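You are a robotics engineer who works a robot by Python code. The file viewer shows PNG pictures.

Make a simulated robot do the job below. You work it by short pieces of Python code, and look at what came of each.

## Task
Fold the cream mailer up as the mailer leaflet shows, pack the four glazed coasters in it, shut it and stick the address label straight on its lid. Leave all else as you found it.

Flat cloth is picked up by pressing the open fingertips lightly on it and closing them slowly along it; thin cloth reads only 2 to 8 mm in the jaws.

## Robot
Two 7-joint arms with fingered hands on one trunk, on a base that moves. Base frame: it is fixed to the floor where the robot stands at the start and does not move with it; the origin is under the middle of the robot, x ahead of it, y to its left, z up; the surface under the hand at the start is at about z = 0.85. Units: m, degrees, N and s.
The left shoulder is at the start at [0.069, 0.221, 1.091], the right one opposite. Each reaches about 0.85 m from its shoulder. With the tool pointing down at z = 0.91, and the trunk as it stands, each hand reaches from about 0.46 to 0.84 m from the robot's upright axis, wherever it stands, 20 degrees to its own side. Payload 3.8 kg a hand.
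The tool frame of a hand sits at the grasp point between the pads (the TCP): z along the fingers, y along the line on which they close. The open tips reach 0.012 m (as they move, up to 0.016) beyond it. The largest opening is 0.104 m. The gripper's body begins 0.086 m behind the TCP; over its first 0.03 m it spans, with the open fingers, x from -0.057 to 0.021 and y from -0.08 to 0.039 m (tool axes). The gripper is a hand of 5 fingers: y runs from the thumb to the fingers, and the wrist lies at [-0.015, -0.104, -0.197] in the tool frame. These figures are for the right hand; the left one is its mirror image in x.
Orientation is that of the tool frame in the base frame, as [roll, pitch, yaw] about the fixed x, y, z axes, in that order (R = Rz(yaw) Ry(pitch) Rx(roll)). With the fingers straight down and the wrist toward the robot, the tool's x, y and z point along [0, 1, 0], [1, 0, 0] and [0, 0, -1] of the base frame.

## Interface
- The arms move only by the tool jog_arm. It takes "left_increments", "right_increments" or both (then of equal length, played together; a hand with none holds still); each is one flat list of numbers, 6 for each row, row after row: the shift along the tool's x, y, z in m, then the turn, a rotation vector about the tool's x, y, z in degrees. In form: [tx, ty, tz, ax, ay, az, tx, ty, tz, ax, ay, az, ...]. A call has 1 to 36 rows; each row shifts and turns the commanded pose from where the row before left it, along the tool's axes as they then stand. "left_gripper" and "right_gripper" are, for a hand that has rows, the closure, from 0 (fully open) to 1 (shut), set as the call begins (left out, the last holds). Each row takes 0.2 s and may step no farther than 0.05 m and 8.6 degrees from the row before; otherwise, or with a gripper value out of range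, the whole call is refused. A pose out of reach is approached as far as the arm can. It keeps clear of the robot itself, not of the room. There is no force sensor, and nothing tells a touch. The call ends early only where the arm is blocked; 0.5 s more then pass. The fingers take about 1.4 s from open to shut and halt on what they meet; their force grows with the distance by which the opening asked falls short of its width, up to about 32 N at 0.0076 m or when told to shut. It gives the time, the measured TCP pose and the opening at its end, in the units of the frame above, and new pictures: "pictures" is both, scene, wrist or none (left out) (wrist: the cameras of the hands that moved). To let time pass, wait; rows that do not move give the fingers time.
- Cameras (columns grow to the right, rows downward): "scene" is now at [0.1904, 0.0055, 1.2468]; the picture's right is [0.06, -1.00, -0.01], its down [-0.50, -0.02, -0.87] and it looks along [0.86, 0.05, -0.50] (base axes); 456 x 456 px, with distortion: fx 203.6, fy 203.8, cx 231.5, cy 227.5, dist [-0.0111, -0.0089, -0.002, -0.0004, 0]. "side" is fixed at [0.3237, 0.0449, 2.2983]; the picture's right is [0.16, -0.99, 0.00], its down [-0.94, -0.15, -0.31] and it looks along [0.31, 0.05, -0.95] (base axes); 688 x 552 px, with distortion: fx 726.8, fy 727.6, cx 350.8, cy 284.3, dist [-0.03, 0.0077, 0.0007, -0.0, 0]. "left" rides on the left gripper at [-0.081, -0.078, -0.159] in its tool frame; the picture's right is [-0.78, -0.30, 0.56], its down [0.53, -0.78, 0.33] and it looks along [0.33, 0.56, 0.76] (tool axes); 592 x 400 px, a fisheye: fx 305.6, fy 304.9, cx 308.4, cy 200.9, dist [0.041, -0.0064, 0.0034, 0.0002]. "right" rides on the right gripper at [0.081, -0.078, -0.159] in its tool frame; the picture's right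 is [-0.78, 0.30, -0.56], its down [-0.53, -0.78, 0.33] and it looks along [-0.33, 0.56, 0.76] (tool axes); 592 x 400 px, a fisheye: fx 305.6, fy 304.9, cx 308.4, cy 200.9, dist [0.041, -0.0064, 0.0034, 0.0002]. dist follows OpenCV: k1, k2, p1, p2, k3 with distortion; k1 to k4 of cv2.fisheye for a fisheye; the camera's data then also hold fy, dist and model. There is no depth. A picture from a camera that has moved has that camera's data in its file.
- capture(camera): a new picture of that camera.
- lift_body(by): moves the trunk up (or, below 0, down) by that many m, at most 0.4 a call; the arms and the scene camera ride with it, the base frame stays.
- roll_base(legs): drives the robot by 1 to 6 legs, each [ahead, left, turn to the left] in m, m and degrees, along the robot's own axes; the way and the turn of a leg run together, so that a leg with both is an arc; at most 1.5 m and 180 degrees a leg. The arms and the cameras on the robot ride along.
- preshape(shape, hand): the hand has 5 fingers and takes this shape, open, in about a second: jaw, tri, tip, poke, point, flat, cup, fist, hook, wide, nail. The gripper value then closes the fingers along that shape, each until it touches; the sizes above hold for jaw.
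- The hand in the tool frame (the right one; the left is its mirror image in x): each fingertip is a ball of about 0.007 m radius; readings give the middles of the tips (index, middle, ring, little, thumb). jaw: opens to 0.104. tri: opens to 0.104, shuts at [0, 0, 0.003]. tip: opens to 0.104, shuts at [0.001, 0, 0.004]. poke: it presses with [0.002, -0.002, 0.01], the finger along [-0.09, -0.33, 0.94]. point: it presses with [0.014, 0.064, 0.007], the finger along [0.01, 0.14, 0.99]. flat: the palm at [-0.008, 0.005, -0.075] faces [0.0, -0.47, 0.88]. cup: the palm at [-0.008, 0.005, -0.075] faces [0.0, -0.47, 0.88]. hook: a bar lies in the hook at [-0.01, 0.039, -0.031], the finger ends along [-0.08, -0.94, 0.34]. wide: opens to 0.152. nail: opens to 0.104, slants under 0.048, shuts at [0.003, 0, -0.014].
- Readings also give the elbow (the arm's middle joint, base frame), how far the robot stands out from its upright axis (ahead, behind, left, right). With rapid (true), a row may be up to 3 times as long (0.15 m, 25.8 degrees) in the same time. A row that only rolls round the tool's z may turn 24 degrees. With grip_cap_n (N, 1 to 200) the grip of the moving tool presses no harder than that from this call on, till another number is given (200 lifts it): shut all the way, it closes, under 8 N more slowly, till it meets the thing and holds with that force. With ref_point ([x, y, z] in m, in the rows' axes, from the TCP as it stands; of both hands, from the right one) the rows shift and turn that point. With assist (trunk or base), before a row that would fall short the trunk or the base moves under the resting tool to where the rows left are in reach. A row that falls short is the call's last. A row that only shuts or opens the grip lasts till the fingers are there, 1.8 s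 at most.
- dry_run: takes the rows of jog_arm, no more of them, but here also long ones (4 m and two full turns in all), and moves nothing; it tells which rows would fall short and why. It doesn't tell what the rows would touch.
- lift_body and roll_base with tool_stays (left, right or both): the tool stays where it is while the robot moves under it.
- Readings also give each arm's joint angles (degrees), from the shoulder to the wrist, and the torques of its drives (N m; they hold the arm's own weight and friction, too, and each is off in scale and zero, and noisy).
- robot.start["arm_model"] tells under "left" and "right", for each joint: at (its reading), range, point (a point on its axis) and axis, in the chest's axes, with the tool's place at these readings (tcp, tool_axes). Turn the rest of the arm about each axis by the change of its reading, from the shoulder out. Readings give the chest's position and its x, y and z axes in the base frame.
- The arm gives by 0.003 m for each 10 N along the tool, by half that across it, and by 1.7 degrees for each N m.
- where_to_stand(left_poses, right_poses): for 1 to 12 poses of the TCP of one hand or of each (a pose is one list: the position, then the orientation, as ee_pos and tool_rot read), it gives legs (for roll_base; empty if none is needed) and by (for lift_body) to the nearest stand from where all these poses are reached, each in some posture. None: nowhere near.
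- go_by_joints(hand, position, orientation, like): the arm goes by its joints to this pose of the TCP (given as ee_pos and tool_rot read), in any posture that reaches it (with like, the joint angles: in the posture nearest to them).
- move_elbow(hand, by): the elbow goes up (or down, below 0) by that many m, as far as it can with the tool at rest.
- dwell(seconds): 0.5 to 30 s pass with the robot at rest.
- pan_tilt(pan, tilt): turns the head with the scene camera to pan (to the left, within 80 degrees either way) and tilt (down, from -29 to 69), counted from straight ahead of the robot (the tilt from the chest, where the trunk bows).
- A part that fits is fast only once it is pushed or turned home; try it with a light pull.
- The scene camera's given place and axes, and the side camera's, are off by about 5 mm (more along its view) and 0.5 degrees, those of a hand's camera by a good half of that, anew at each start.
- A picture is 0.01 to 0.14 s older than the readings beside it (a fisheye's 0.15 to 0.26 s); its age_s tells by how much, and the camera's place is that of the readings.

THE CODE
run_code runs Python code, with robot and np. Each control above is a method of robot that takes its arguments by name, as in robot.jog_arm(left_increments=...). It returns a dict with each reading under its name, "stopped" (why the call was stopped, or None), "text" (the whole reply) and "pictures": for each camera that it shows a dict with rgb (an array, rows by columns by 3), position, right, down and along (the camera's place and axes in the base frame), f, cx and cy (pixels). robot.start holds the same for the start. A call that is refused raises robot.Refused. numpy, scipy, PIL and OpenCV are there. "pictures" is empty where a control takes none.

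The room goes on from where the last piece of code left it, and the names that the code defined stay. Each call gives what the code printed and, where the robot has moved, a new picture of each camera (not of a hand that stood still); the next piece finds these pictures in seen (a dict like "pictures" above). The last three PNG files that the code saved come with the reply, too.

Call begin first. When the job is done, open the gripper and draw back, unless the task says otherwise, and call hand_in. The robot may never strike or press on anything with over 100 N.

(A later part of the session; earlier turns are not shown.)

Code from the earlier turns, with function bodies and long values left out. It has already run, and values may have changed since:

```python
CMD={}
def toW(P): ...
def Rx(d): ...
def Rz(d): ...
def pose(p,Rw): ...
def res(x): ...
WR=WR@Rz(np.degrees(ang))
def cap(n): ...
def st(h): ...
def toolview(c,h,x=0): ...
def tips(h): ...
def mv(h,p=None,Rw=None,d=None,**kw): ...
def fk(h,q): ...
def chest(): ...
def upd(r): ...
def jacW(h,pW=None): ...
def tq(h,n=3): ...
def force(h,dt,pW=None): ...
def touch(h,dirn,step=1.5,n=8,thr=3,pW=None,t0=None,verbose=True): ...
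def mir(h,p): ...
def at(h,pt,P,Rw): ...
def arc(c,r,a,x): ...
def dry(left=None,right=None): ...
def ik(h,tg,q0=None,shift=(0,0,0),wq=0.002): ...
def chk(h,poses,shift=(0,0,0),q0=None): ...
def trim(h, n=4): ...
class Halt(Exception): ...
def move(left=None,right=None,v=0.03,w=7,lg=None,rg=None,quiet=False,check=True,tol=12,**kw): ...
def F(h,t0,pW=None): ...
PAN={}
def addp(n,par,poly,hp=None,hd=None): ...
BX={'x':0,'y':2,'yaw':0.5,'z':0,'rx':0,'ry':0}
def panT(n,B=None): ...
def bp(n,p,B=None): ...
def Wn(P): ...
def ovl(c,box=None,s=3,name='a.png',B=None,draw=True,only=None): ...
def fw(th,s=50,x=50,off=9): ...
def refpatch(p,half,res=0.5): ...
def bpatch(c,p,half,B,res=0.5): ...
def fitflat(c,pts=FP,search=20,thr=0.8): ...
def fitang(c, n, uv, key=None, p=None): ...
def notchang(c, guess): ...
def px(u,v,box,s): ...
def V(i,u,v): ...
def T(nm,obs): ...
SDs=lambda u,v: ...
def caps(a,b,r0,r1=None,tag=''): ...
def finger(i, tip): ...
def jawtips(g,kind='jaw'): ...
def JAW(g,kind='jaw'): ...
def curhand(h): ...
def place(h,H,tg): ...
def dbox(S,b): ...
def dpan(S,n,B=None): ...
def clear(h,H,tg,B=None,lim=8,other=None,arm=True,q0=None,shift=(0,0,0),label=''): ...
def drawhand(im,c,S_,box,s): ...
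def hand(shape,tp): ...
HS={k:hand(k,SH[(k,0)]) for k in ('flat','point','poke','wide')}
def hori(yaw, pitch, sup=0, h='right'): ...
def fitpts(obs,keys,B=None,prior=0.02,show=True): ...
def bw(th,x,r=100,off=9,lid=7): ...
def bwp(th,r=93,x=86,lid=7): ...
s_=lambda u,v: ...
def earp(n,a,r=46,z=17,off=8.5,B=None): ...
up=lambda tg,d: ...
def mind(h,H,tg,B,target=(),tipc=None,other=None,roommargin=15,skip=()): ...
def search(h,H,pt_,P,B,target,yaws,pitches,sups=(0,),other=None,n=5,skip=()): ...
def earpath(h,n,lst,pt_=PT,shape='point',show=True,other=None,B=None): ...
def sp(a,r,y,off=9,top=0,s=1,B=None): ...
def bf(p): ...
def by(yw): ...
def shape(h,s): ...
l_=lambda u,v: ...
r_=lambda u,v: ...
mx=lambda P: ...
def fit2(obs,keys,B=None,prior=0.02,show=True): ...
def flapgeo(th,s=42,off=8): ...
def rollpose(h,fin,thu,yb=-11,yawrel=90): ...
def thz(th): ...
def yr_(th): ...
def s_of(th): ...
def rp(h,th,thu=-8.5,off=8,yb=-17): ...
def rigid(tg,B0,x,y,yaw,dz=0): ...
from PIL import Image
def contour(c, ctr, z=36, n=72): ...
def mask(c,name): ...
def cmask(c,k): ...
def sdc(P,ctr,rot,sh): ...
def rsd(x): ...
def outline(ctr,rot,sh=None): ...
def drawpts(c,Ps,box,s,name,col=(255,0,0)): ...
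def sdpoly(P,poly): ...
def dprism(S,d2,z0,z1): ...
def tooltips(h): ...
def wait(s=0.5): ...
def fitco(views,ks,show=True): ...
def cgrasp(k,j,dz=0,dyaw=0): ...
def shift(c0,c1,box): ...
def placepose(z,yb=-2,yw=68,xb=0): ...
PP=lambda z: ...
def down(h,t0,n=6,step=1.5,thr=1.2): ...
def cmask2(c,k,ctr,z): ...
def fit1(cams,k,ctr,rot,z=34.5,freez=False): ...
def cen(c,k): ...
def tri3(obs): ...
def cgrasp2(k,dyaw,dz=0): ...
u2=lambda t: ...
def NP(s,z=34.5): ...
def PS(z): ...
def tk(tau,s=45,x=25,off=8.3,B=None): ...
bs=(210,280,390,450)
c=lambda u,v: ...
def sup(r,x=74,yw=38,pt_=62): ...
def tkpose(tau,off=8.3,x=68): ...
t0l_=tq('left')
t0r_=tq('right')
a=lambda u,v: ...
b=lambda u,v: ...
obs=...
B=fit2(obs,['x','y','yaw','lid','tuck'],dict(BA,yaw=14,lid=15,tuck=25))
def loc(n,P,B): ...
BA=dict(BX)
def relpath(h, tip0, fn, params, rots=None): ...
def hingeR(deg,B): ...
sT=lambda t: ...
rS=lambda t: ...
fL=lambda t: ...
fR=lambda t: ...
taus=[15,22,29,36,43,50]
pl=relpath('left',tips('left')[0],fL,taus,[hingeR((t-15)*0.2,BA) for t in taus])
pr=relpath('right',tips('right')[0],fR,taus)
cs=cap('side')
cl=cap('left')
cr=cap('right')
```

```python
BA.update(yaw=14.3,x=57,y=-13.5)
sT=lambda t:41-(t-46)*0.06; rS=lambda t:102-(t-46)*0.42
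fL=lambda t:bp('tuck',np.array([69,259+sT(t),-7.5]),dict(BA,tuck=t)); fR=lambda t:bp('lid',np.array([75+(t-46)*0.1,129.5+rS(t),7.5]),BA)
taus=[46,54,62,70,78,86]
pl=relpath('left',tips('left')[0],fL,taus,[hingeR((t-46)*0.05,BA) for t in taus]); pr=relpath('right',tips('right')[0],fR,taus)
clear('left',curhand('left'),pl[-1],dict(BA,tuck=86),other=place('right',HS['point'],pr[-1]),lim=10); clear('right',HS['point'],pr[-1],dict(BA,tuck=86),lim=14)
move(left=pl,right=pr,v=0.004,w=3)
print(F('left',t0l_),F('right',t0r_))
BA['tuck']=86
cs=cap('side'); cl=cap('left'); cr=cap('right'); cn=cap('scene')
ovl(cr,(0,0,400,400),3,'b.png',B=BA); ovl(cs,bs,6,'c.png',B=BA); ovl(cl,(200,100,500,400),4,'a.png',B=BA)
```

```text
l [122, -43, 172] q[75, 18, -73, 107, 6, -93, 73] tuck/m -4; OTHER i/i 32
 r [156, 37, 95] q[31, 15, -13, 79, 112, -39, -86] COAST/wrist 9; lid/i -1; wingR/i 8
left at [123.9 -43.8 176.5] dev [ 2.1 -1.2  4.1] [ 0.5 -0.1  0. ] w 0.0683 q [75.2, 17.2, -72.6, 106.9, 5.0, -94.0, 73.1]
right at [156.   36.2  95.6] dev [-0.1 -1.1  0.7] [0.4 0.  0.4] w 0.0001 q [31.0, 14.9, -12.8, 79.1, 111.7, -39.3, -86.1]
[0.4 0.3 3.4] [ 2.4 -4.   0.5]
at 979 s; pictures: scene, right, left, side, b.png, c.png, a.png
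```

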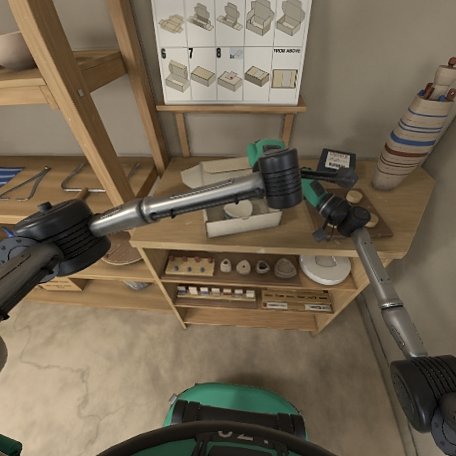

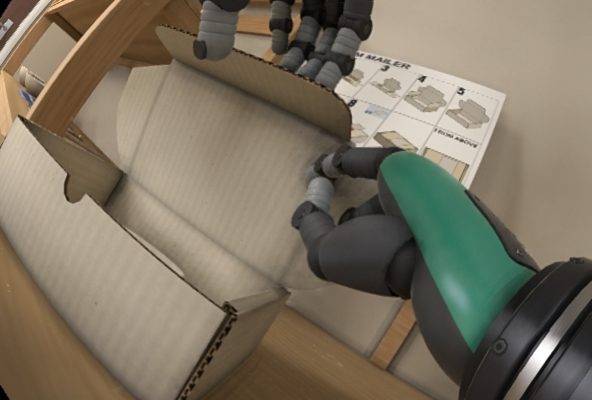

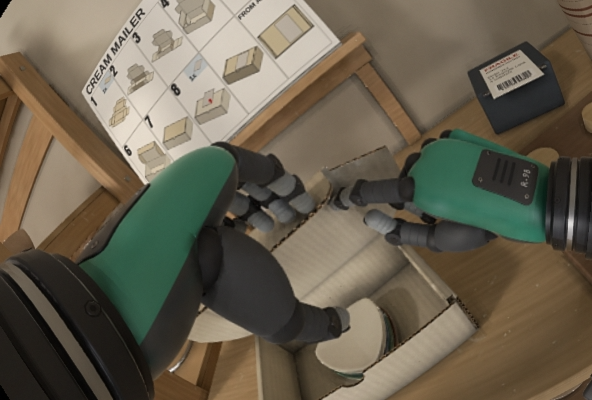

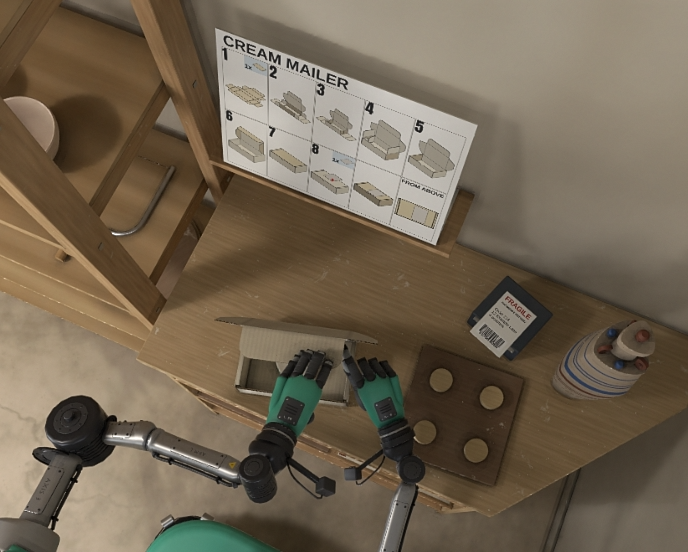

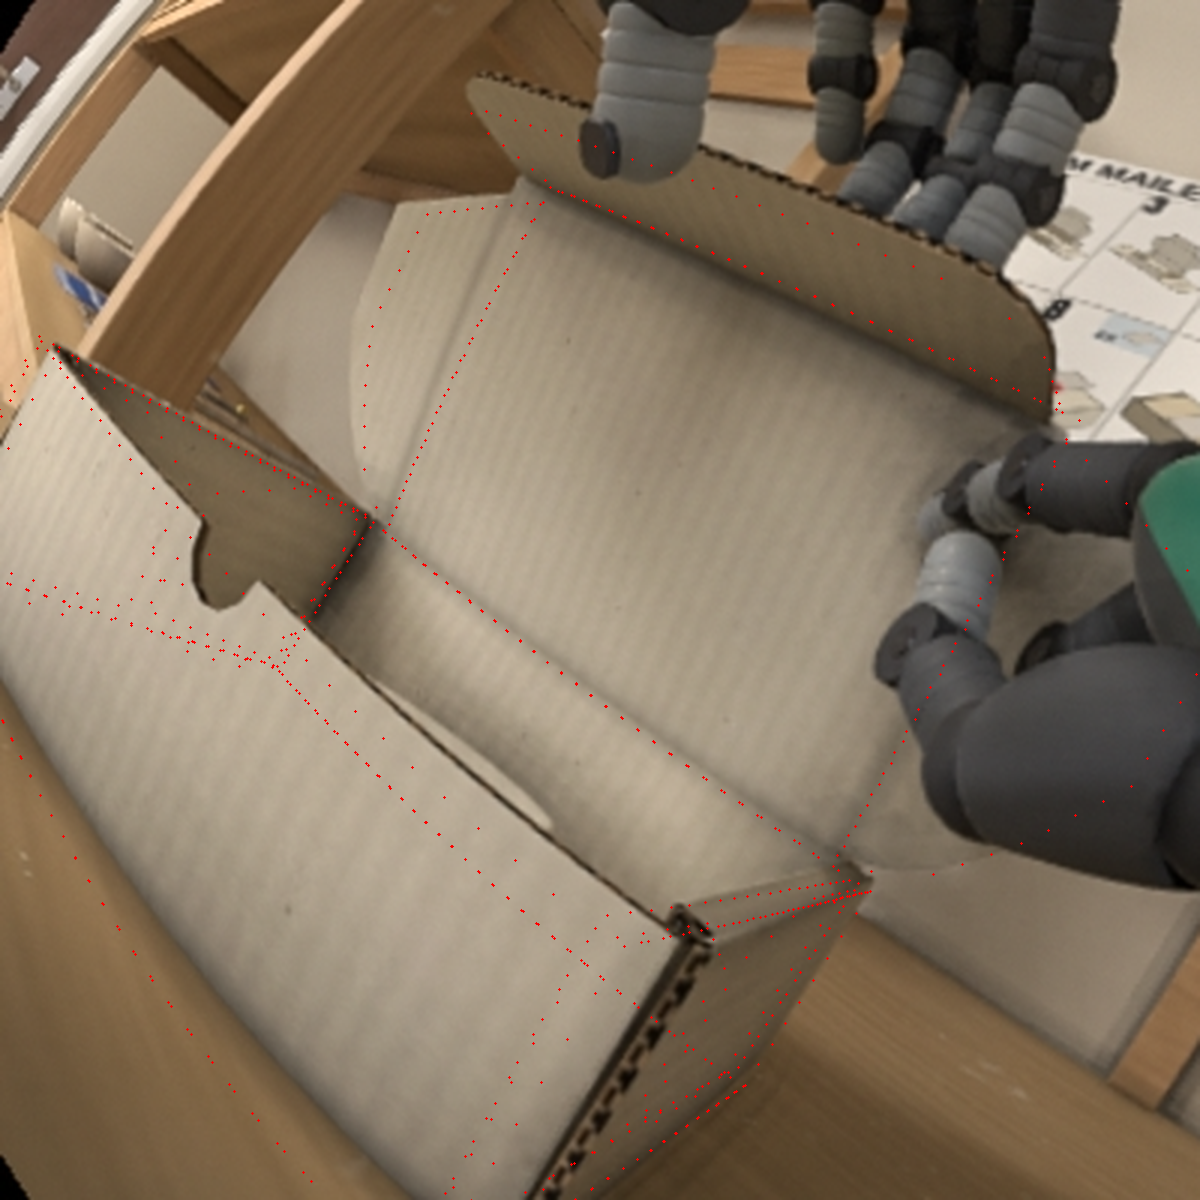

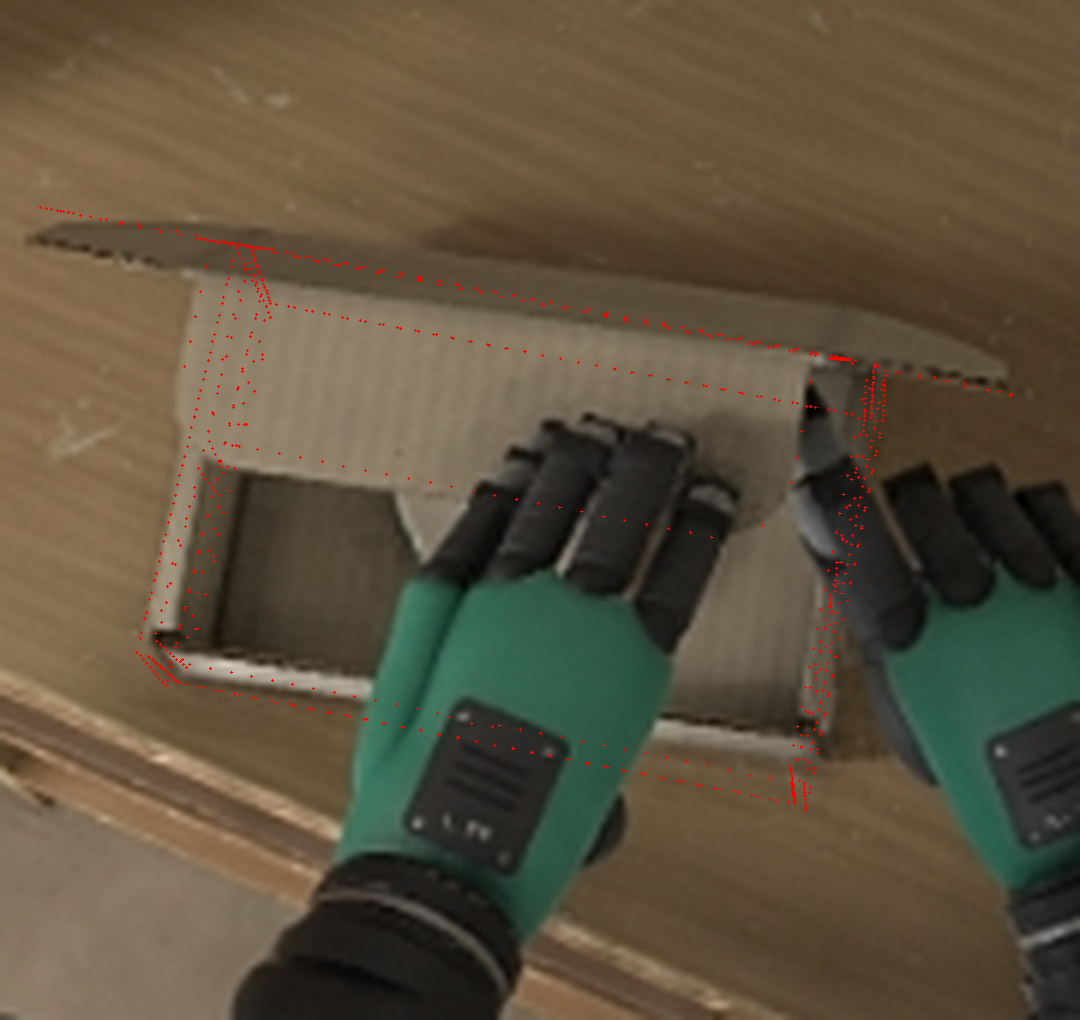

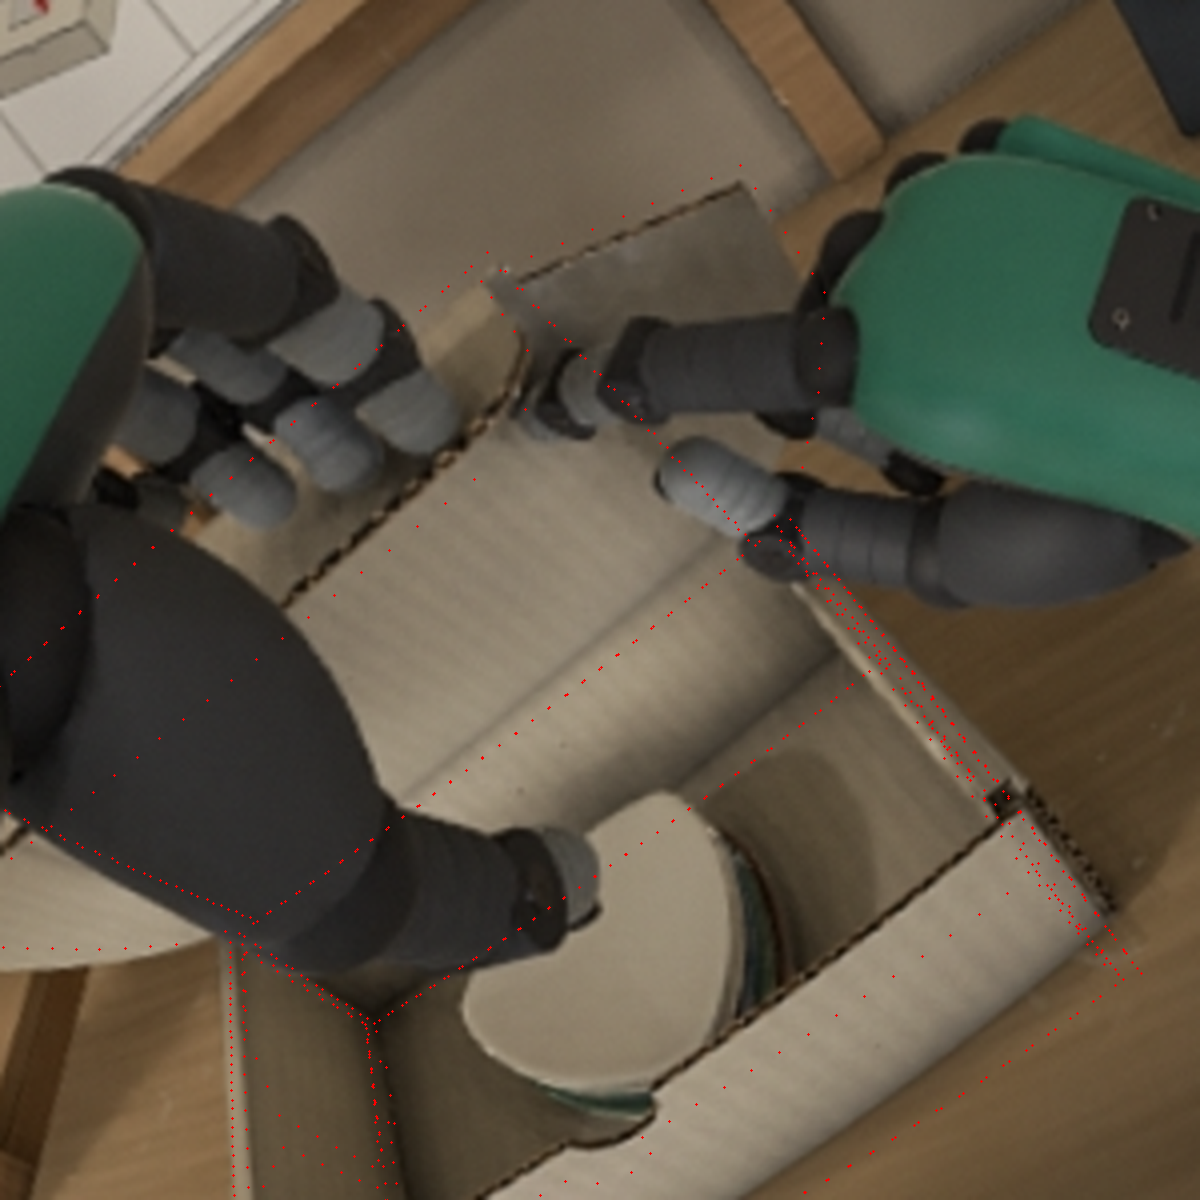

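```python
a=lambda u,v:px(u,v,bs,6); b=lambda u,v:px(u,v,(0,0,400,400),3); c=lambda u,v:px(u,v,(200,100,500,400),4)
obs=[(cs,'wingL',(-150.5,234),a(27,240)),(cs,'wingR',(150.5,234),a(1010,385)),(cs,'sideL',(-172,-68),a(150,638)),(cs,'sideR',(172,-68),a(824,740)),(cs,'lid',(-96.5,259),a(192,272)),
(cr,'wingL',(-150.5,234),b(398,204)),(cr,'lid',(-96.5,259),b(519,177)),(cr,'lid',(96.5,129.5),b(845,855)),(cr,'front',(-104.5,-129.5),b(52,345)),(cr,'front',(104.5,-129.5),b(683,937)),(cr,'tuck',(-72,317),b(487,73)),
(cl,'wingR',(150.5,234),c(743,184)),(cl,'front',(104.5,-129.5),c(1018,805)),(cl,'lid',(96.5,259),c(495,272)),(cs,'tuck',(-72,317),a(228,465))]
B=fit2(obs,['x','y','yaw','lid','tuck'],dict(BA,yaw=17,lid=24,tuck=68))
print(np.round([loc('tuck',p,B)-[0,259,0] for p in tips('left')],1)); print(np.round(loc('lid',tips('right')[0],B)-[0,129.5,0],1))
```

```text
{'x': 55.1, 'y': -4.2, 'yaw': 17.6, 'lid': 24.0, 'tuck': 68.6}
[[0.4, 1.1], [-0.3, -1.0], [0.5, 1.1], [0.5, -0.6], [-0.8, 1.0], [1.2, -0.2], [1.5, 0.1], [-3.2, 1.0], [1.4, 2.8], [-2.0, 0.5], [-0.3, -0.5], [-1.9, -1.6], [-0.8, 0.2], [0.8, 0.1], [1.0, 2.1]]
[[ 69.7  49.2  -4.8]
 [ 52.9  41.5  -7.4]
 [ 35.8  39.8  -9.9]
 [ 20.9  40.7 -23.1]
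 [ 44.4 116.   34.5]]
[81.5 94.9 10.5]
at 979 s; pictures: none, as the robot has not moved
```

```python
import inspect
BX.update(B)
cs=cap('side'); cS=cap('scene'); cl=cap('left'); cr=cap('right')
ovl(cs,bs,5,'a.png',B); ovl(cS,(100,150,400,420),3,'b.png',B)
im=Image.new('RGB',(1184,400)); im.paste(Image.fromarray(cl['rgb']),(0,0)); im.paste(Image.fromarray(cr['rgb']),(592,0)); im=im.resize((1776,600),Image.LANCZOS); im.save('c.png')
st('left'); st('right')
print(tips('left')); print(tips('right'))
print(PAN)
```

```text
left at [123.9 -43.8 176.5] dev [ 2.1 -1.2  4.1] [ 0.5 -0.1  0. ] w 0.0683 q [75.2, 17.2, -72.6, 106.9, 5.0, -94.0, 73.1]
right at [156.   36.2  95.6] dev [-0.1 -1.1  0.7] [0.4 0.  0.4] w 0.0001 q [31.0, 14.9, -12.8, 79.1, 111.7, -39.3, -86.1]
[[129.4135  -7.9577 192.1437]
 [111.0531  -5.7114 194.6879]
 [ 94.1595  -9.1833 197.1899]
 [ 80.2544 -14.5015 210.3783]
 [125.5495 -79.5004 153.3854]]
[[124.9134  44.9766 150.9072]
 [202.0053   8.2897 115.7983]
 [217.9938  15.4369 115.6692]
 [229.1218  22.5579 118.8058]
 [151.1697  17.2402 135.0464]]
{'floor': (None, array([[-108.5,  -66.3,    0. ],
       [ 108.5,  -66.3,    0. ],
       [ 108.5,   66.3,    0. ],
       [-108.5,   66.3,    0. ]]), None, None), 'front': ('floor', array([[-104.5,  -66.3,    0. ],
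       [-104.5, -129.5,    0. ],
       [ -10. , -129.5,    0. ],
       [  -7. , -122. ,    0. ],
       [   0. , -119. ,    0. ],
       [   7. , -122. ,    0. ],
       [  10. , -129.5,    0. ],
       [ 104.5, -129.5,    0. ],
       [ 104.5,  -66.3,    0. ]]), (0, -66.3, 0), (-1, 0, 0)), 'back': ('floor', array([[-104.5,   66.3,    0. ],
       [-104.5,  129.5,    0. ],
       [ 104.5,  129.5,    0. ],
       [ 104.5,   66.3,    0. ]]), (0, 66.3, 0), (1, 0, 0)), 'lid': ('back', array([[-96.5, 129.5,   0. ],
       [-96.5, 259. ,   0. ],
       [ 96.5, 259. ,   0. ],
       [ 96.5, 129.5,   0. ]]), (0, 129.5, 0), (1, 0, 0)), 'tuck': ('lid', array([[-92., 259.,   0.],
       [-92., 297.,   0.],
       [-86., 311.,   0.],
       [-72., 317.,   0.],
       [ 72., 317.,   0.],
       [ 86., 311.,   0.],
       [ 92., 297.,   0.],
       [ 92., 259.,   0.]]), (0, 259, 0), (1, 0, 0)), 'earFR': ('front', array([[ 104.5,  -70. ,    0. ],
       [ 164. ,  -70. ,    0. ],
       [ 167.5,  -73. ,    0. ],
       [ 167.5, -112. ,    0. ],
       [ 143. , -125.5,    0. ],
       [ 104.5, -127.5,    0. ]]), (104.5, 0, 0), (0, -1, 0)), 'earBR': ('back', array([[104.5,  70. ,   0. ],
       [164. ,  70. ,   0. ],
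       [167.5,  73. ,   0. ],
       [167.5, 112. ,   0. ],
       [143. , 125.5,   0. ],
       [104.5, 127.5,   0. ]]), (104.5, 0, 0), (0, -1, 0)), 'sideR': ('floor', array([[108.5, -68. ,   0. ],
       [172. , -68. ,   0. ],
       [172. ,  68. ,   0. ],
       [108.5,  68. ,   0. ]]), (108.5, 0, 0), (0, -1, 0)), 'brR': ('sideR', array([[172. , -63.5,   0. ],
       [177.5, -63.5,   0. ],
       [177.5,  63.5,   0. ],
       [172. ,  63.5,   0. ]]), (172, 0, 0), (0, -1, 0)), 'inR': ('brR', array([[177.5, -63.5,   0. ],
       [239.5, -61. ,   0. ],
       [239.5, -48. ,   0. ],
       [242.5, -47. ,   0. ],
       [242.5, -24. ,   0. ],
       [239.5, -23. ,   0. ],
       [239.5,  23. ,   0. ],
       [242.5,  24. ,   0. ],
       [242.5,  47. ,   0. ],
       [239.5,  48. ,   0. ],
       [239.5,  61. ,   0. ],
       [177.5,  63.5,   0. ]]), (177.5, 0, 0), (0, -1, 0)), 'wingR': ('lid', array([[ 96. , 133. ,   0. ],
       [106. , 134.5,   0. ],
       [120. , 143. ,   0. ],
       [135. , 162. ,   0. ],
       [150.5, 188. ,   0. ],
       [150.5, 234. ,   0. ],
       [ 96. , 253.5,   0. ]]), (96, 0, 0), (0, -1, 0)), 'earFL': ('front', array([[-104.5,  -70. ,    0. ],
       [-164. ,  -70. ,    0. ],
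       [-167.5,  -73. ,    0. ],
       [-167.5, -112. ,    0. ],
       [-143. , -125.5,    0. ],
       [-104.5, -127.5,    0. ]]), (-104.5, 0, 0), (0, 1, 0)), 'earBL': ('back', array([[-104.5,   70. ,    0. ],
       [-164. ,   70. ,    0. ],
       [-167.5,   73. ,    0. ],
       [-167.5,  112. ,    0. ],
       [-143. ,  125.5,    0. ],
       [-104.5,  127.5,    0. ]]), (-104.5, 0, 0), (0, 1, 0)), 'sideL': ('floor', array([[-108.5,  -68. ,    0. ],
       [-172. ,  -68. ,    0. ],
       [-172. ,   68. ,    0. ],
       [-108.5,   68. ,    0. ]]), (-108.5, 0, 0), (0, 1, 0)), 'brL': ('sideL', array([[-172. ,  -63.5,    0. ],
       [-177.5,  -63.5,    0. ],
       [-177.5,   63.5,    0. ],
       [-172. ,   63.5,    0. ]]), (-172, 0, 0), (0, 1, 0)), 'inL': ('brL', array([[-177.5,  -63.5,    0. ],
       [-239.5,  -61. ,    0. ],
       [-239.5,  -48. ,    0. ],
       [-242.5,  -47. ,    0. ],
       [-242.5,  -24. ,    0. ],
       [-239.5,  -23. ,    0. ],
       [-239.5,   23. ,    0. ],
       [-242.5,   24. ,    0. ],
       [-242.5,   47. ,    0. ],
       [-239.5,   48. ,    0. ],
       [-239.5,   61. ,    0. ],
       [-177.5,   63.5,    0. ]]), (-177.5, 0, 0), (0, 1, 0)), 'wingL': ('lid', array([[ -96. ,  133. ,    0. ],
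       [-106. ,  134.5,    0. ],
       [-120. ,  143. ,    0. ],
       [-135. ,  162. ,    0. ],
       [-150.5,  188. ,    0. ],
       [-150.5,  234. ,    0. ],
       [ -96. ,  253.5,    0. ]]), (-96, 0, 0), (0, 1, 0))}
at 979 s; pictures: a.png, b.png, c.png
```

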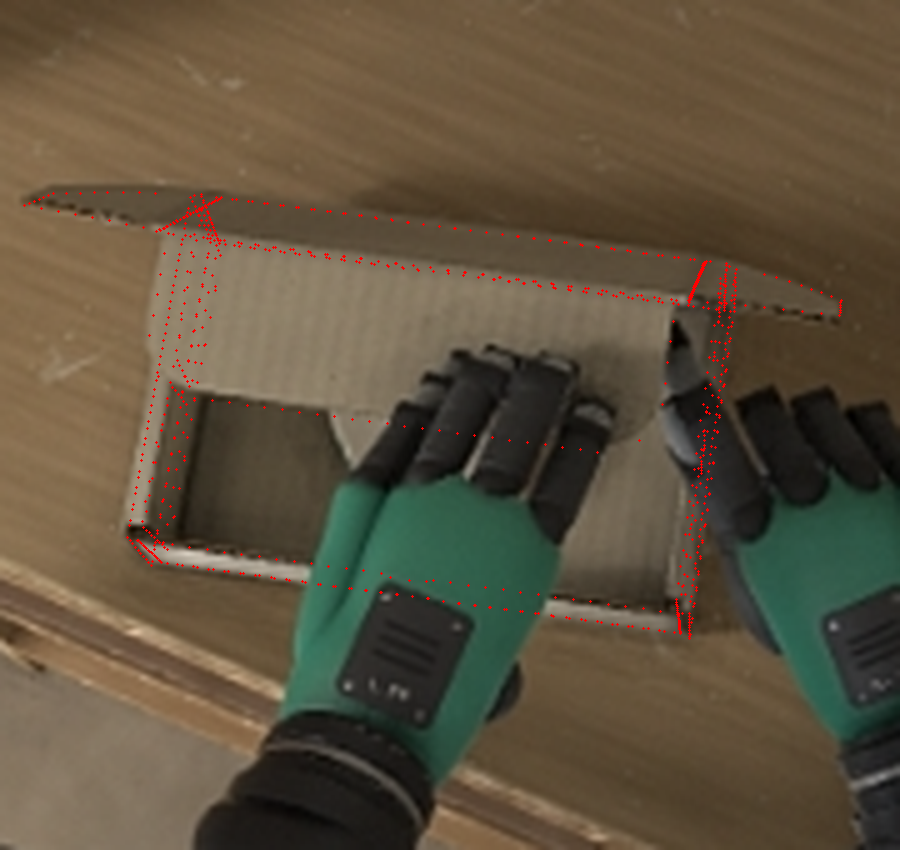

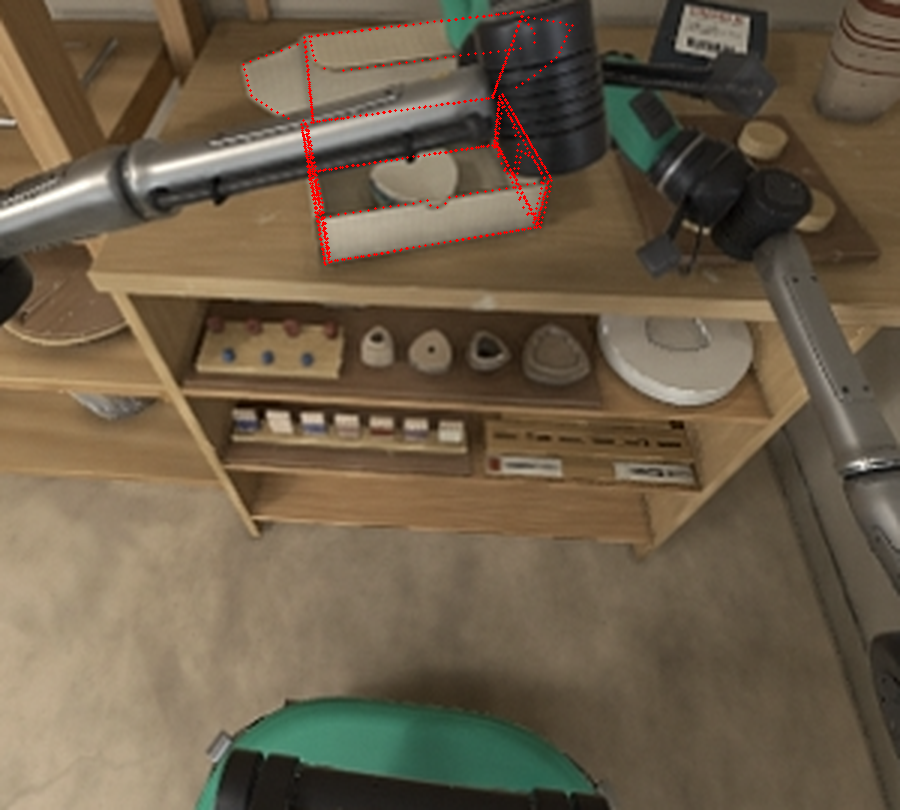

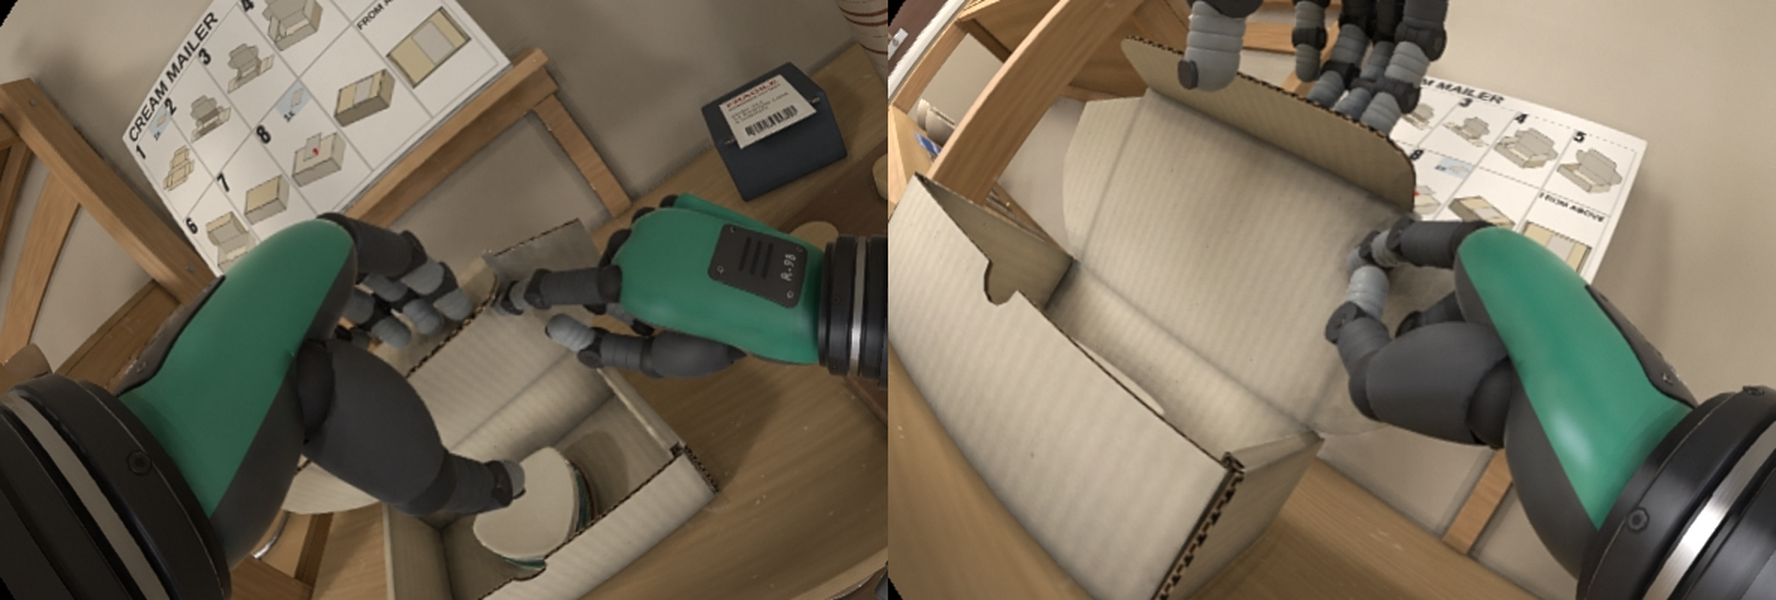

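```python
B0=dict(B)
tl=tips('left')[1].copy(); tr=tips('right')[0].copy()
pl=loc('tuck',tl,B0); pr=loc('lid',tr,B0); print(pl,pr,loc('tuck',tips('left')[0],B0))
L0=B0['lid']
ps=[L0,21,18,15]
fl=lambda a: bp('tuck',pl,dict(B0,lid=a,tuck=B0['tuck']+0.3*(L0-a)))
fr=lambda a: bp('lid',pr-np.array([0,0.3*(L0-a),0]),dict(B0,lid=a))
PL_=relpath('left',tl,fl,ps); PR_=relpath('right',tr,fr,ps)
for a,b,p in zip(PL_,PR_,ps[1:]):
    Bn=dict(B0,lid=p,tuck=B0['tuck']+0.3*(L0-p))
    clear('left',curhand('left'),a,Bn,lim=4,other=place('right',curhand('right'),b)); clear('right',curhand('right'),b,Bn,lim=4)
move(left=PL_,right=PR_,v=0.002,w=2)
B=dict(B0,lid=15,tuck=B0['tuck']+0.3*(L0-15))
cs=cap('side'); cS=cap('scene'); cr=cap('right')
ovl(cs,bs,5,'a.png',B); ovl(cS,(150,140,340,260),6,'b.png',B); ovl(cr,None,2.5,'c.png',B)
```

```text
[ 52.9041 300.5469  -7.3885] [ 81.4571 224.3761  10.4972] [ 69.7231 308.2263  -4.7874]
 l [120, -36, 176] q[75, 18, -72, 106, 6, -93, 72] tuck/i -8; OTHER i/i 32
 r [155, 42, 96] q[32, 15, -13, 78, 111, -39, -86] COAST/wrist 10; lid/i 1
 l [118, -30, 180] q[76, 18, -72, 105, 6, -92, 72] tuck/i -8; OTHER i/i 33
 r [153, 46, 97] q[33, 14, -13, 76, 111, -39, -86] COAST/wrist 11; lid/i 1
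 l [116, -23, 183] q[76, 18, -71, 104, 7, -91, 71] tuck/i -8; OTHER i/i 34
 r [152, 51, 98] q[34, 14, -13, 75, 111, -39, -86] COAST/wrist 12; lid/i 1
left at [117.2 -25.6 185.7] dev [ 1.6 -2.7  3. ] [ 0.4 -0.1 -0.1] w 0.0688 q [76.8, 17.8, -71.6, 104.1, 7.0, -91.1, 71.7]
right at [150.9  52.9  98.7] dev [-0.8  1.8  0.6] [ 0.4 -0.   0.3] w 0.0001 q [34.1, 13.6, -13.1, 75.2, 111.3, -39.7, -86.7]
at 982 s; pictures: scene, right, left, side, a.png, b.png, c.png
```

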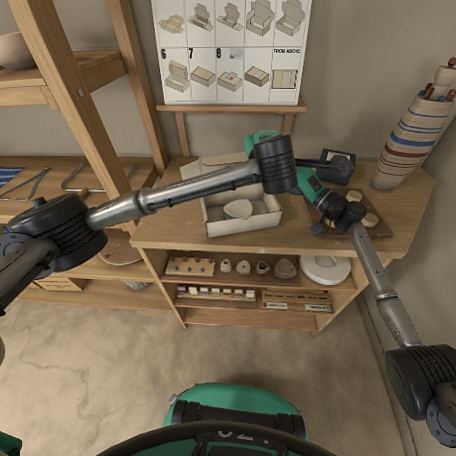

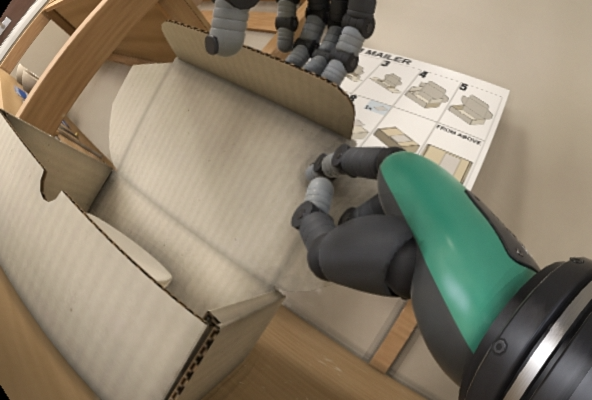

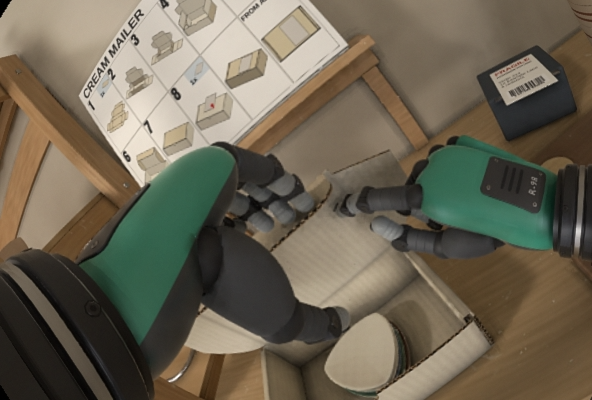

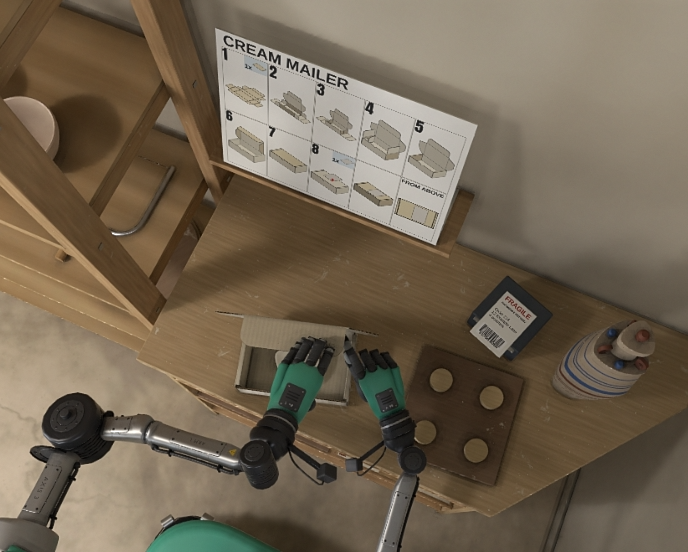

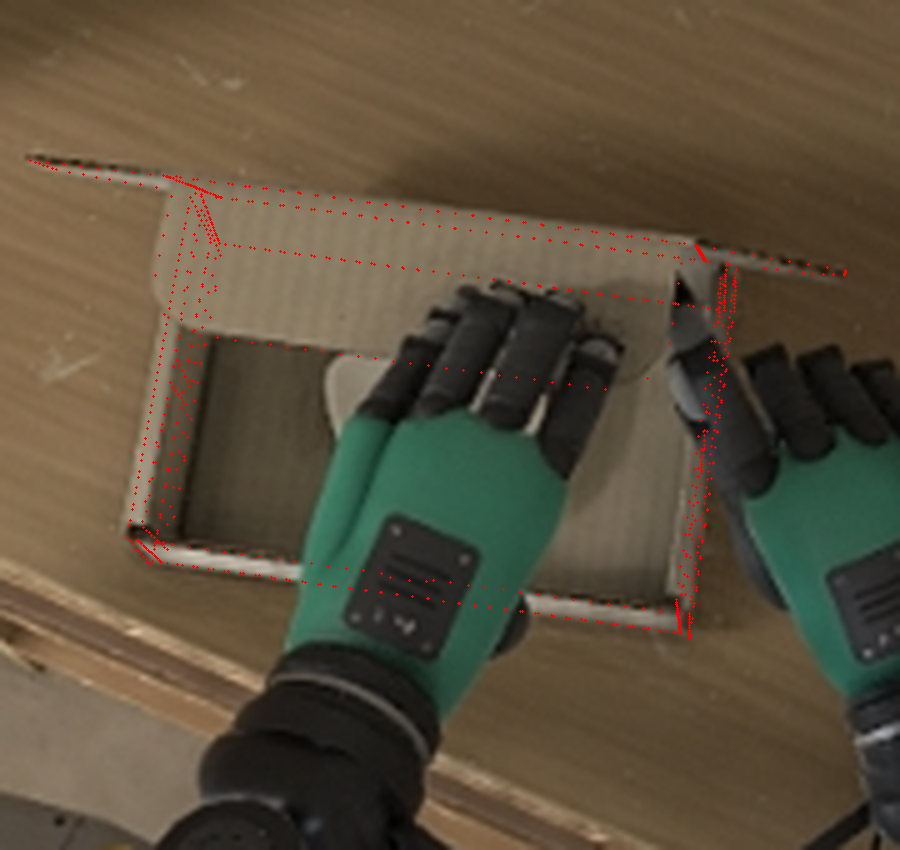

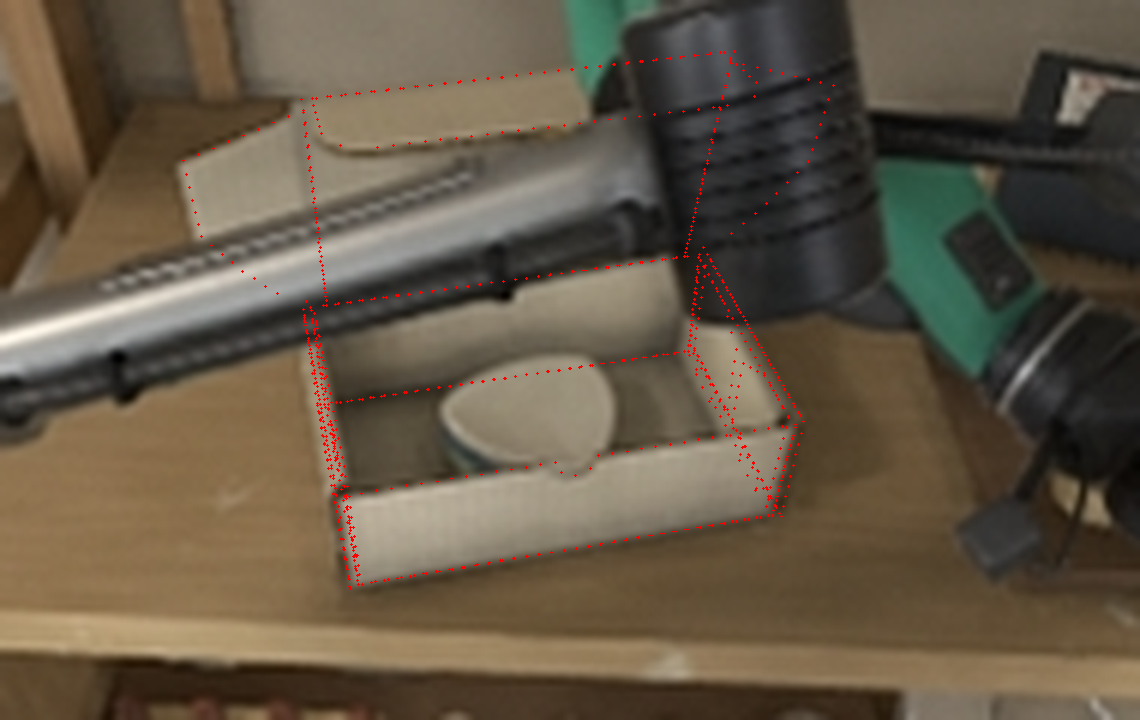

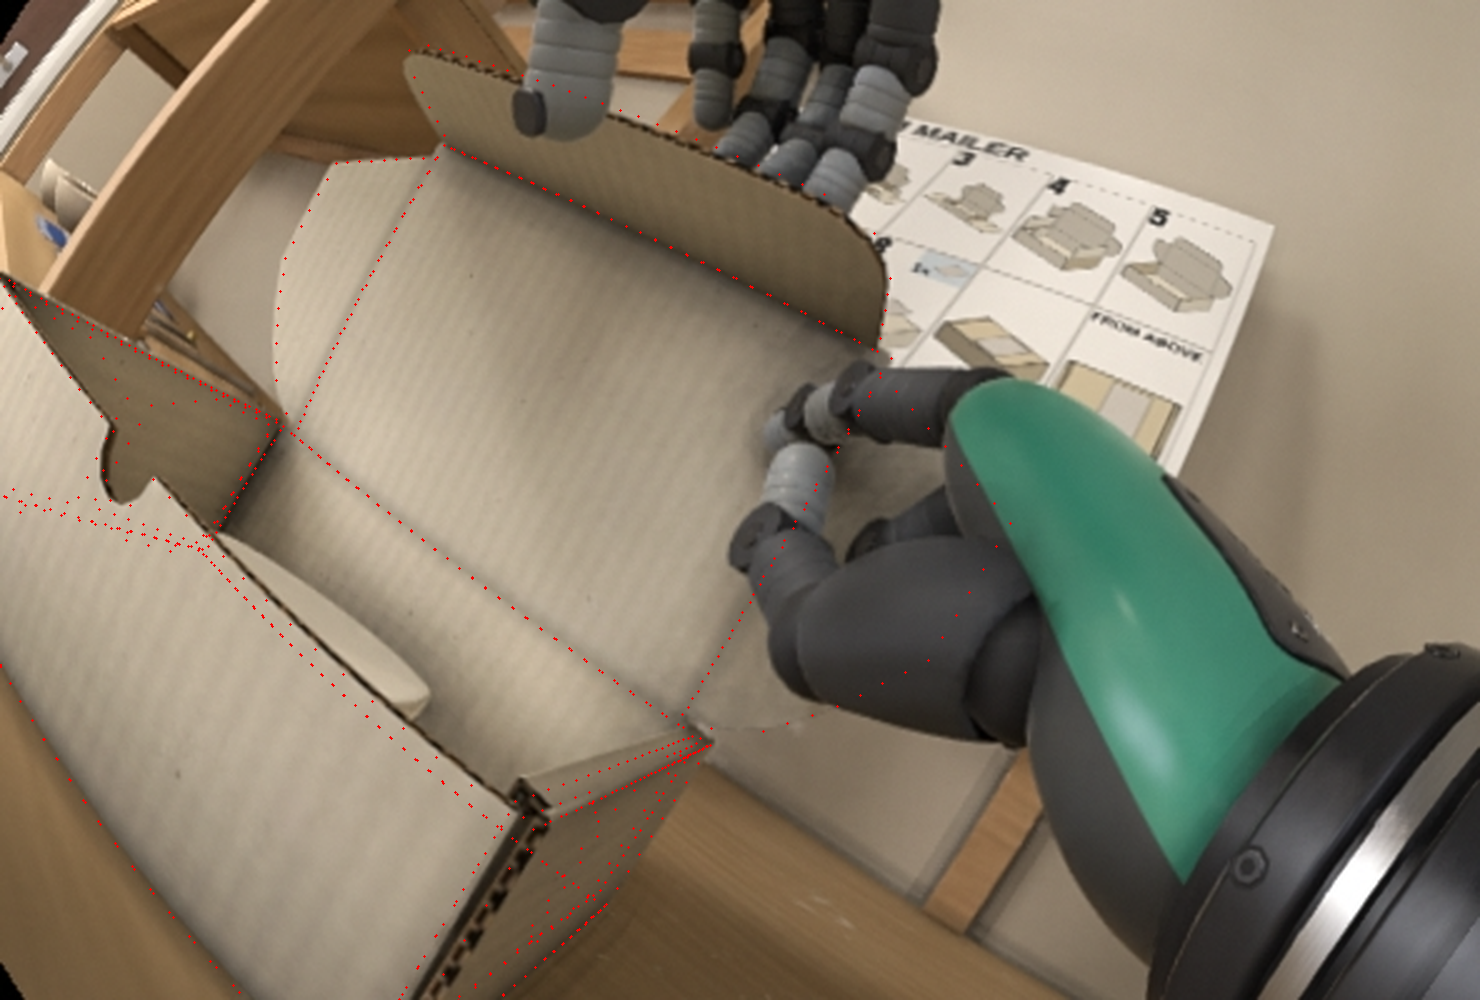

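```python
B0=dict(B)
tl=tips('left')[1].copy(); pl=loc('tuck',tl,B0); print(pl,loc('tuck',tips('left')[0],B0),loc('lid',tips('right')[0],B0))
T0=B0['tuck']; ps=[T0,77,83,89]
fl=lambda t: bp('tuck',pl-np.array([0,0.15*(t-T0),0]),dict(B0,tuck=t))
PL_=relpath('left',tl,fl,ps,[hingeR(0.3*(t-T0),B0) for t in ps])
for a,p in zip(PL_,ps[1:]):
    Bn=dict(B0,tuck=p)
    clear('left',curhand('left'),a,Bn,lim=4,other=place('right',curhand('right'),CMD['right'])); clear('right',curhand('right'),CMD['right'],Bn,lim=12)
clear('right',curhand('right'),CMD['right'],dict(B0,tuck=102),lim=12)
move(left=PL_,v=0.002,w=2)
B=dict(B0,tuck=89)
cs=cap('side'); cS=cap('scene'); cr=cap('right')
ovl(cs,bs,5,'a.png',B); ovl(cS,(150,140,340,260),6,'b.png',B); ovl(cr,None,2.5,'c.png',B)
```

```text
[ 51.8703 303.6195  -4.791 ] [ 68.1958 307.5717  -4.191 ] [ 81.5628 220.8913   7.4619]
 l [115, -22, 177] q[76, 18, -73, 104, 5, -90, 73] tuck/i -7; OTHER i/i 32
 r [152, 51, 98] q[34, 14, -13, 75, 111, -39, -86] COAST/wrist 12; lid/i 1; wingR/i 8
 l [115, -21, 172] q[76, 19, -74, 104, 2, -90, 74] tuck/i -7; OTHER i/i 29
 r [152, 51, 98] q[34, 14, -13, 75, 111, -39, -86] COAST/wrist 12; lid/i 1; wingR/i 8
 l [114, -19, 166] q[75, 19, -76, 104, 0, -89, 75] tuck/m -7; OTHER i/i 26
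 r [152, 51, 98] q[34, 14, -13, 75, 111, -39, -86] COAST/wrist 12; lid/i 1; wingR/i 8
 r [152, 51, 98] q[34, 14, -13, 75, 111, -39, -86] COAST/wrist 12; lid/i 1; tuck/i 7; wingR/i 8
left at [116.7 -22.3 168.8] dev [ 2.3 -2.9  2.5] [ 0.4 -0.5 -0.1] w 0.0696 q [75.0, 18.5, -75.4, 104.7, -0.4, -89.5, 74.7]
at 984 s; pictures: scene, left, side, a.png, b.png, c.png
```

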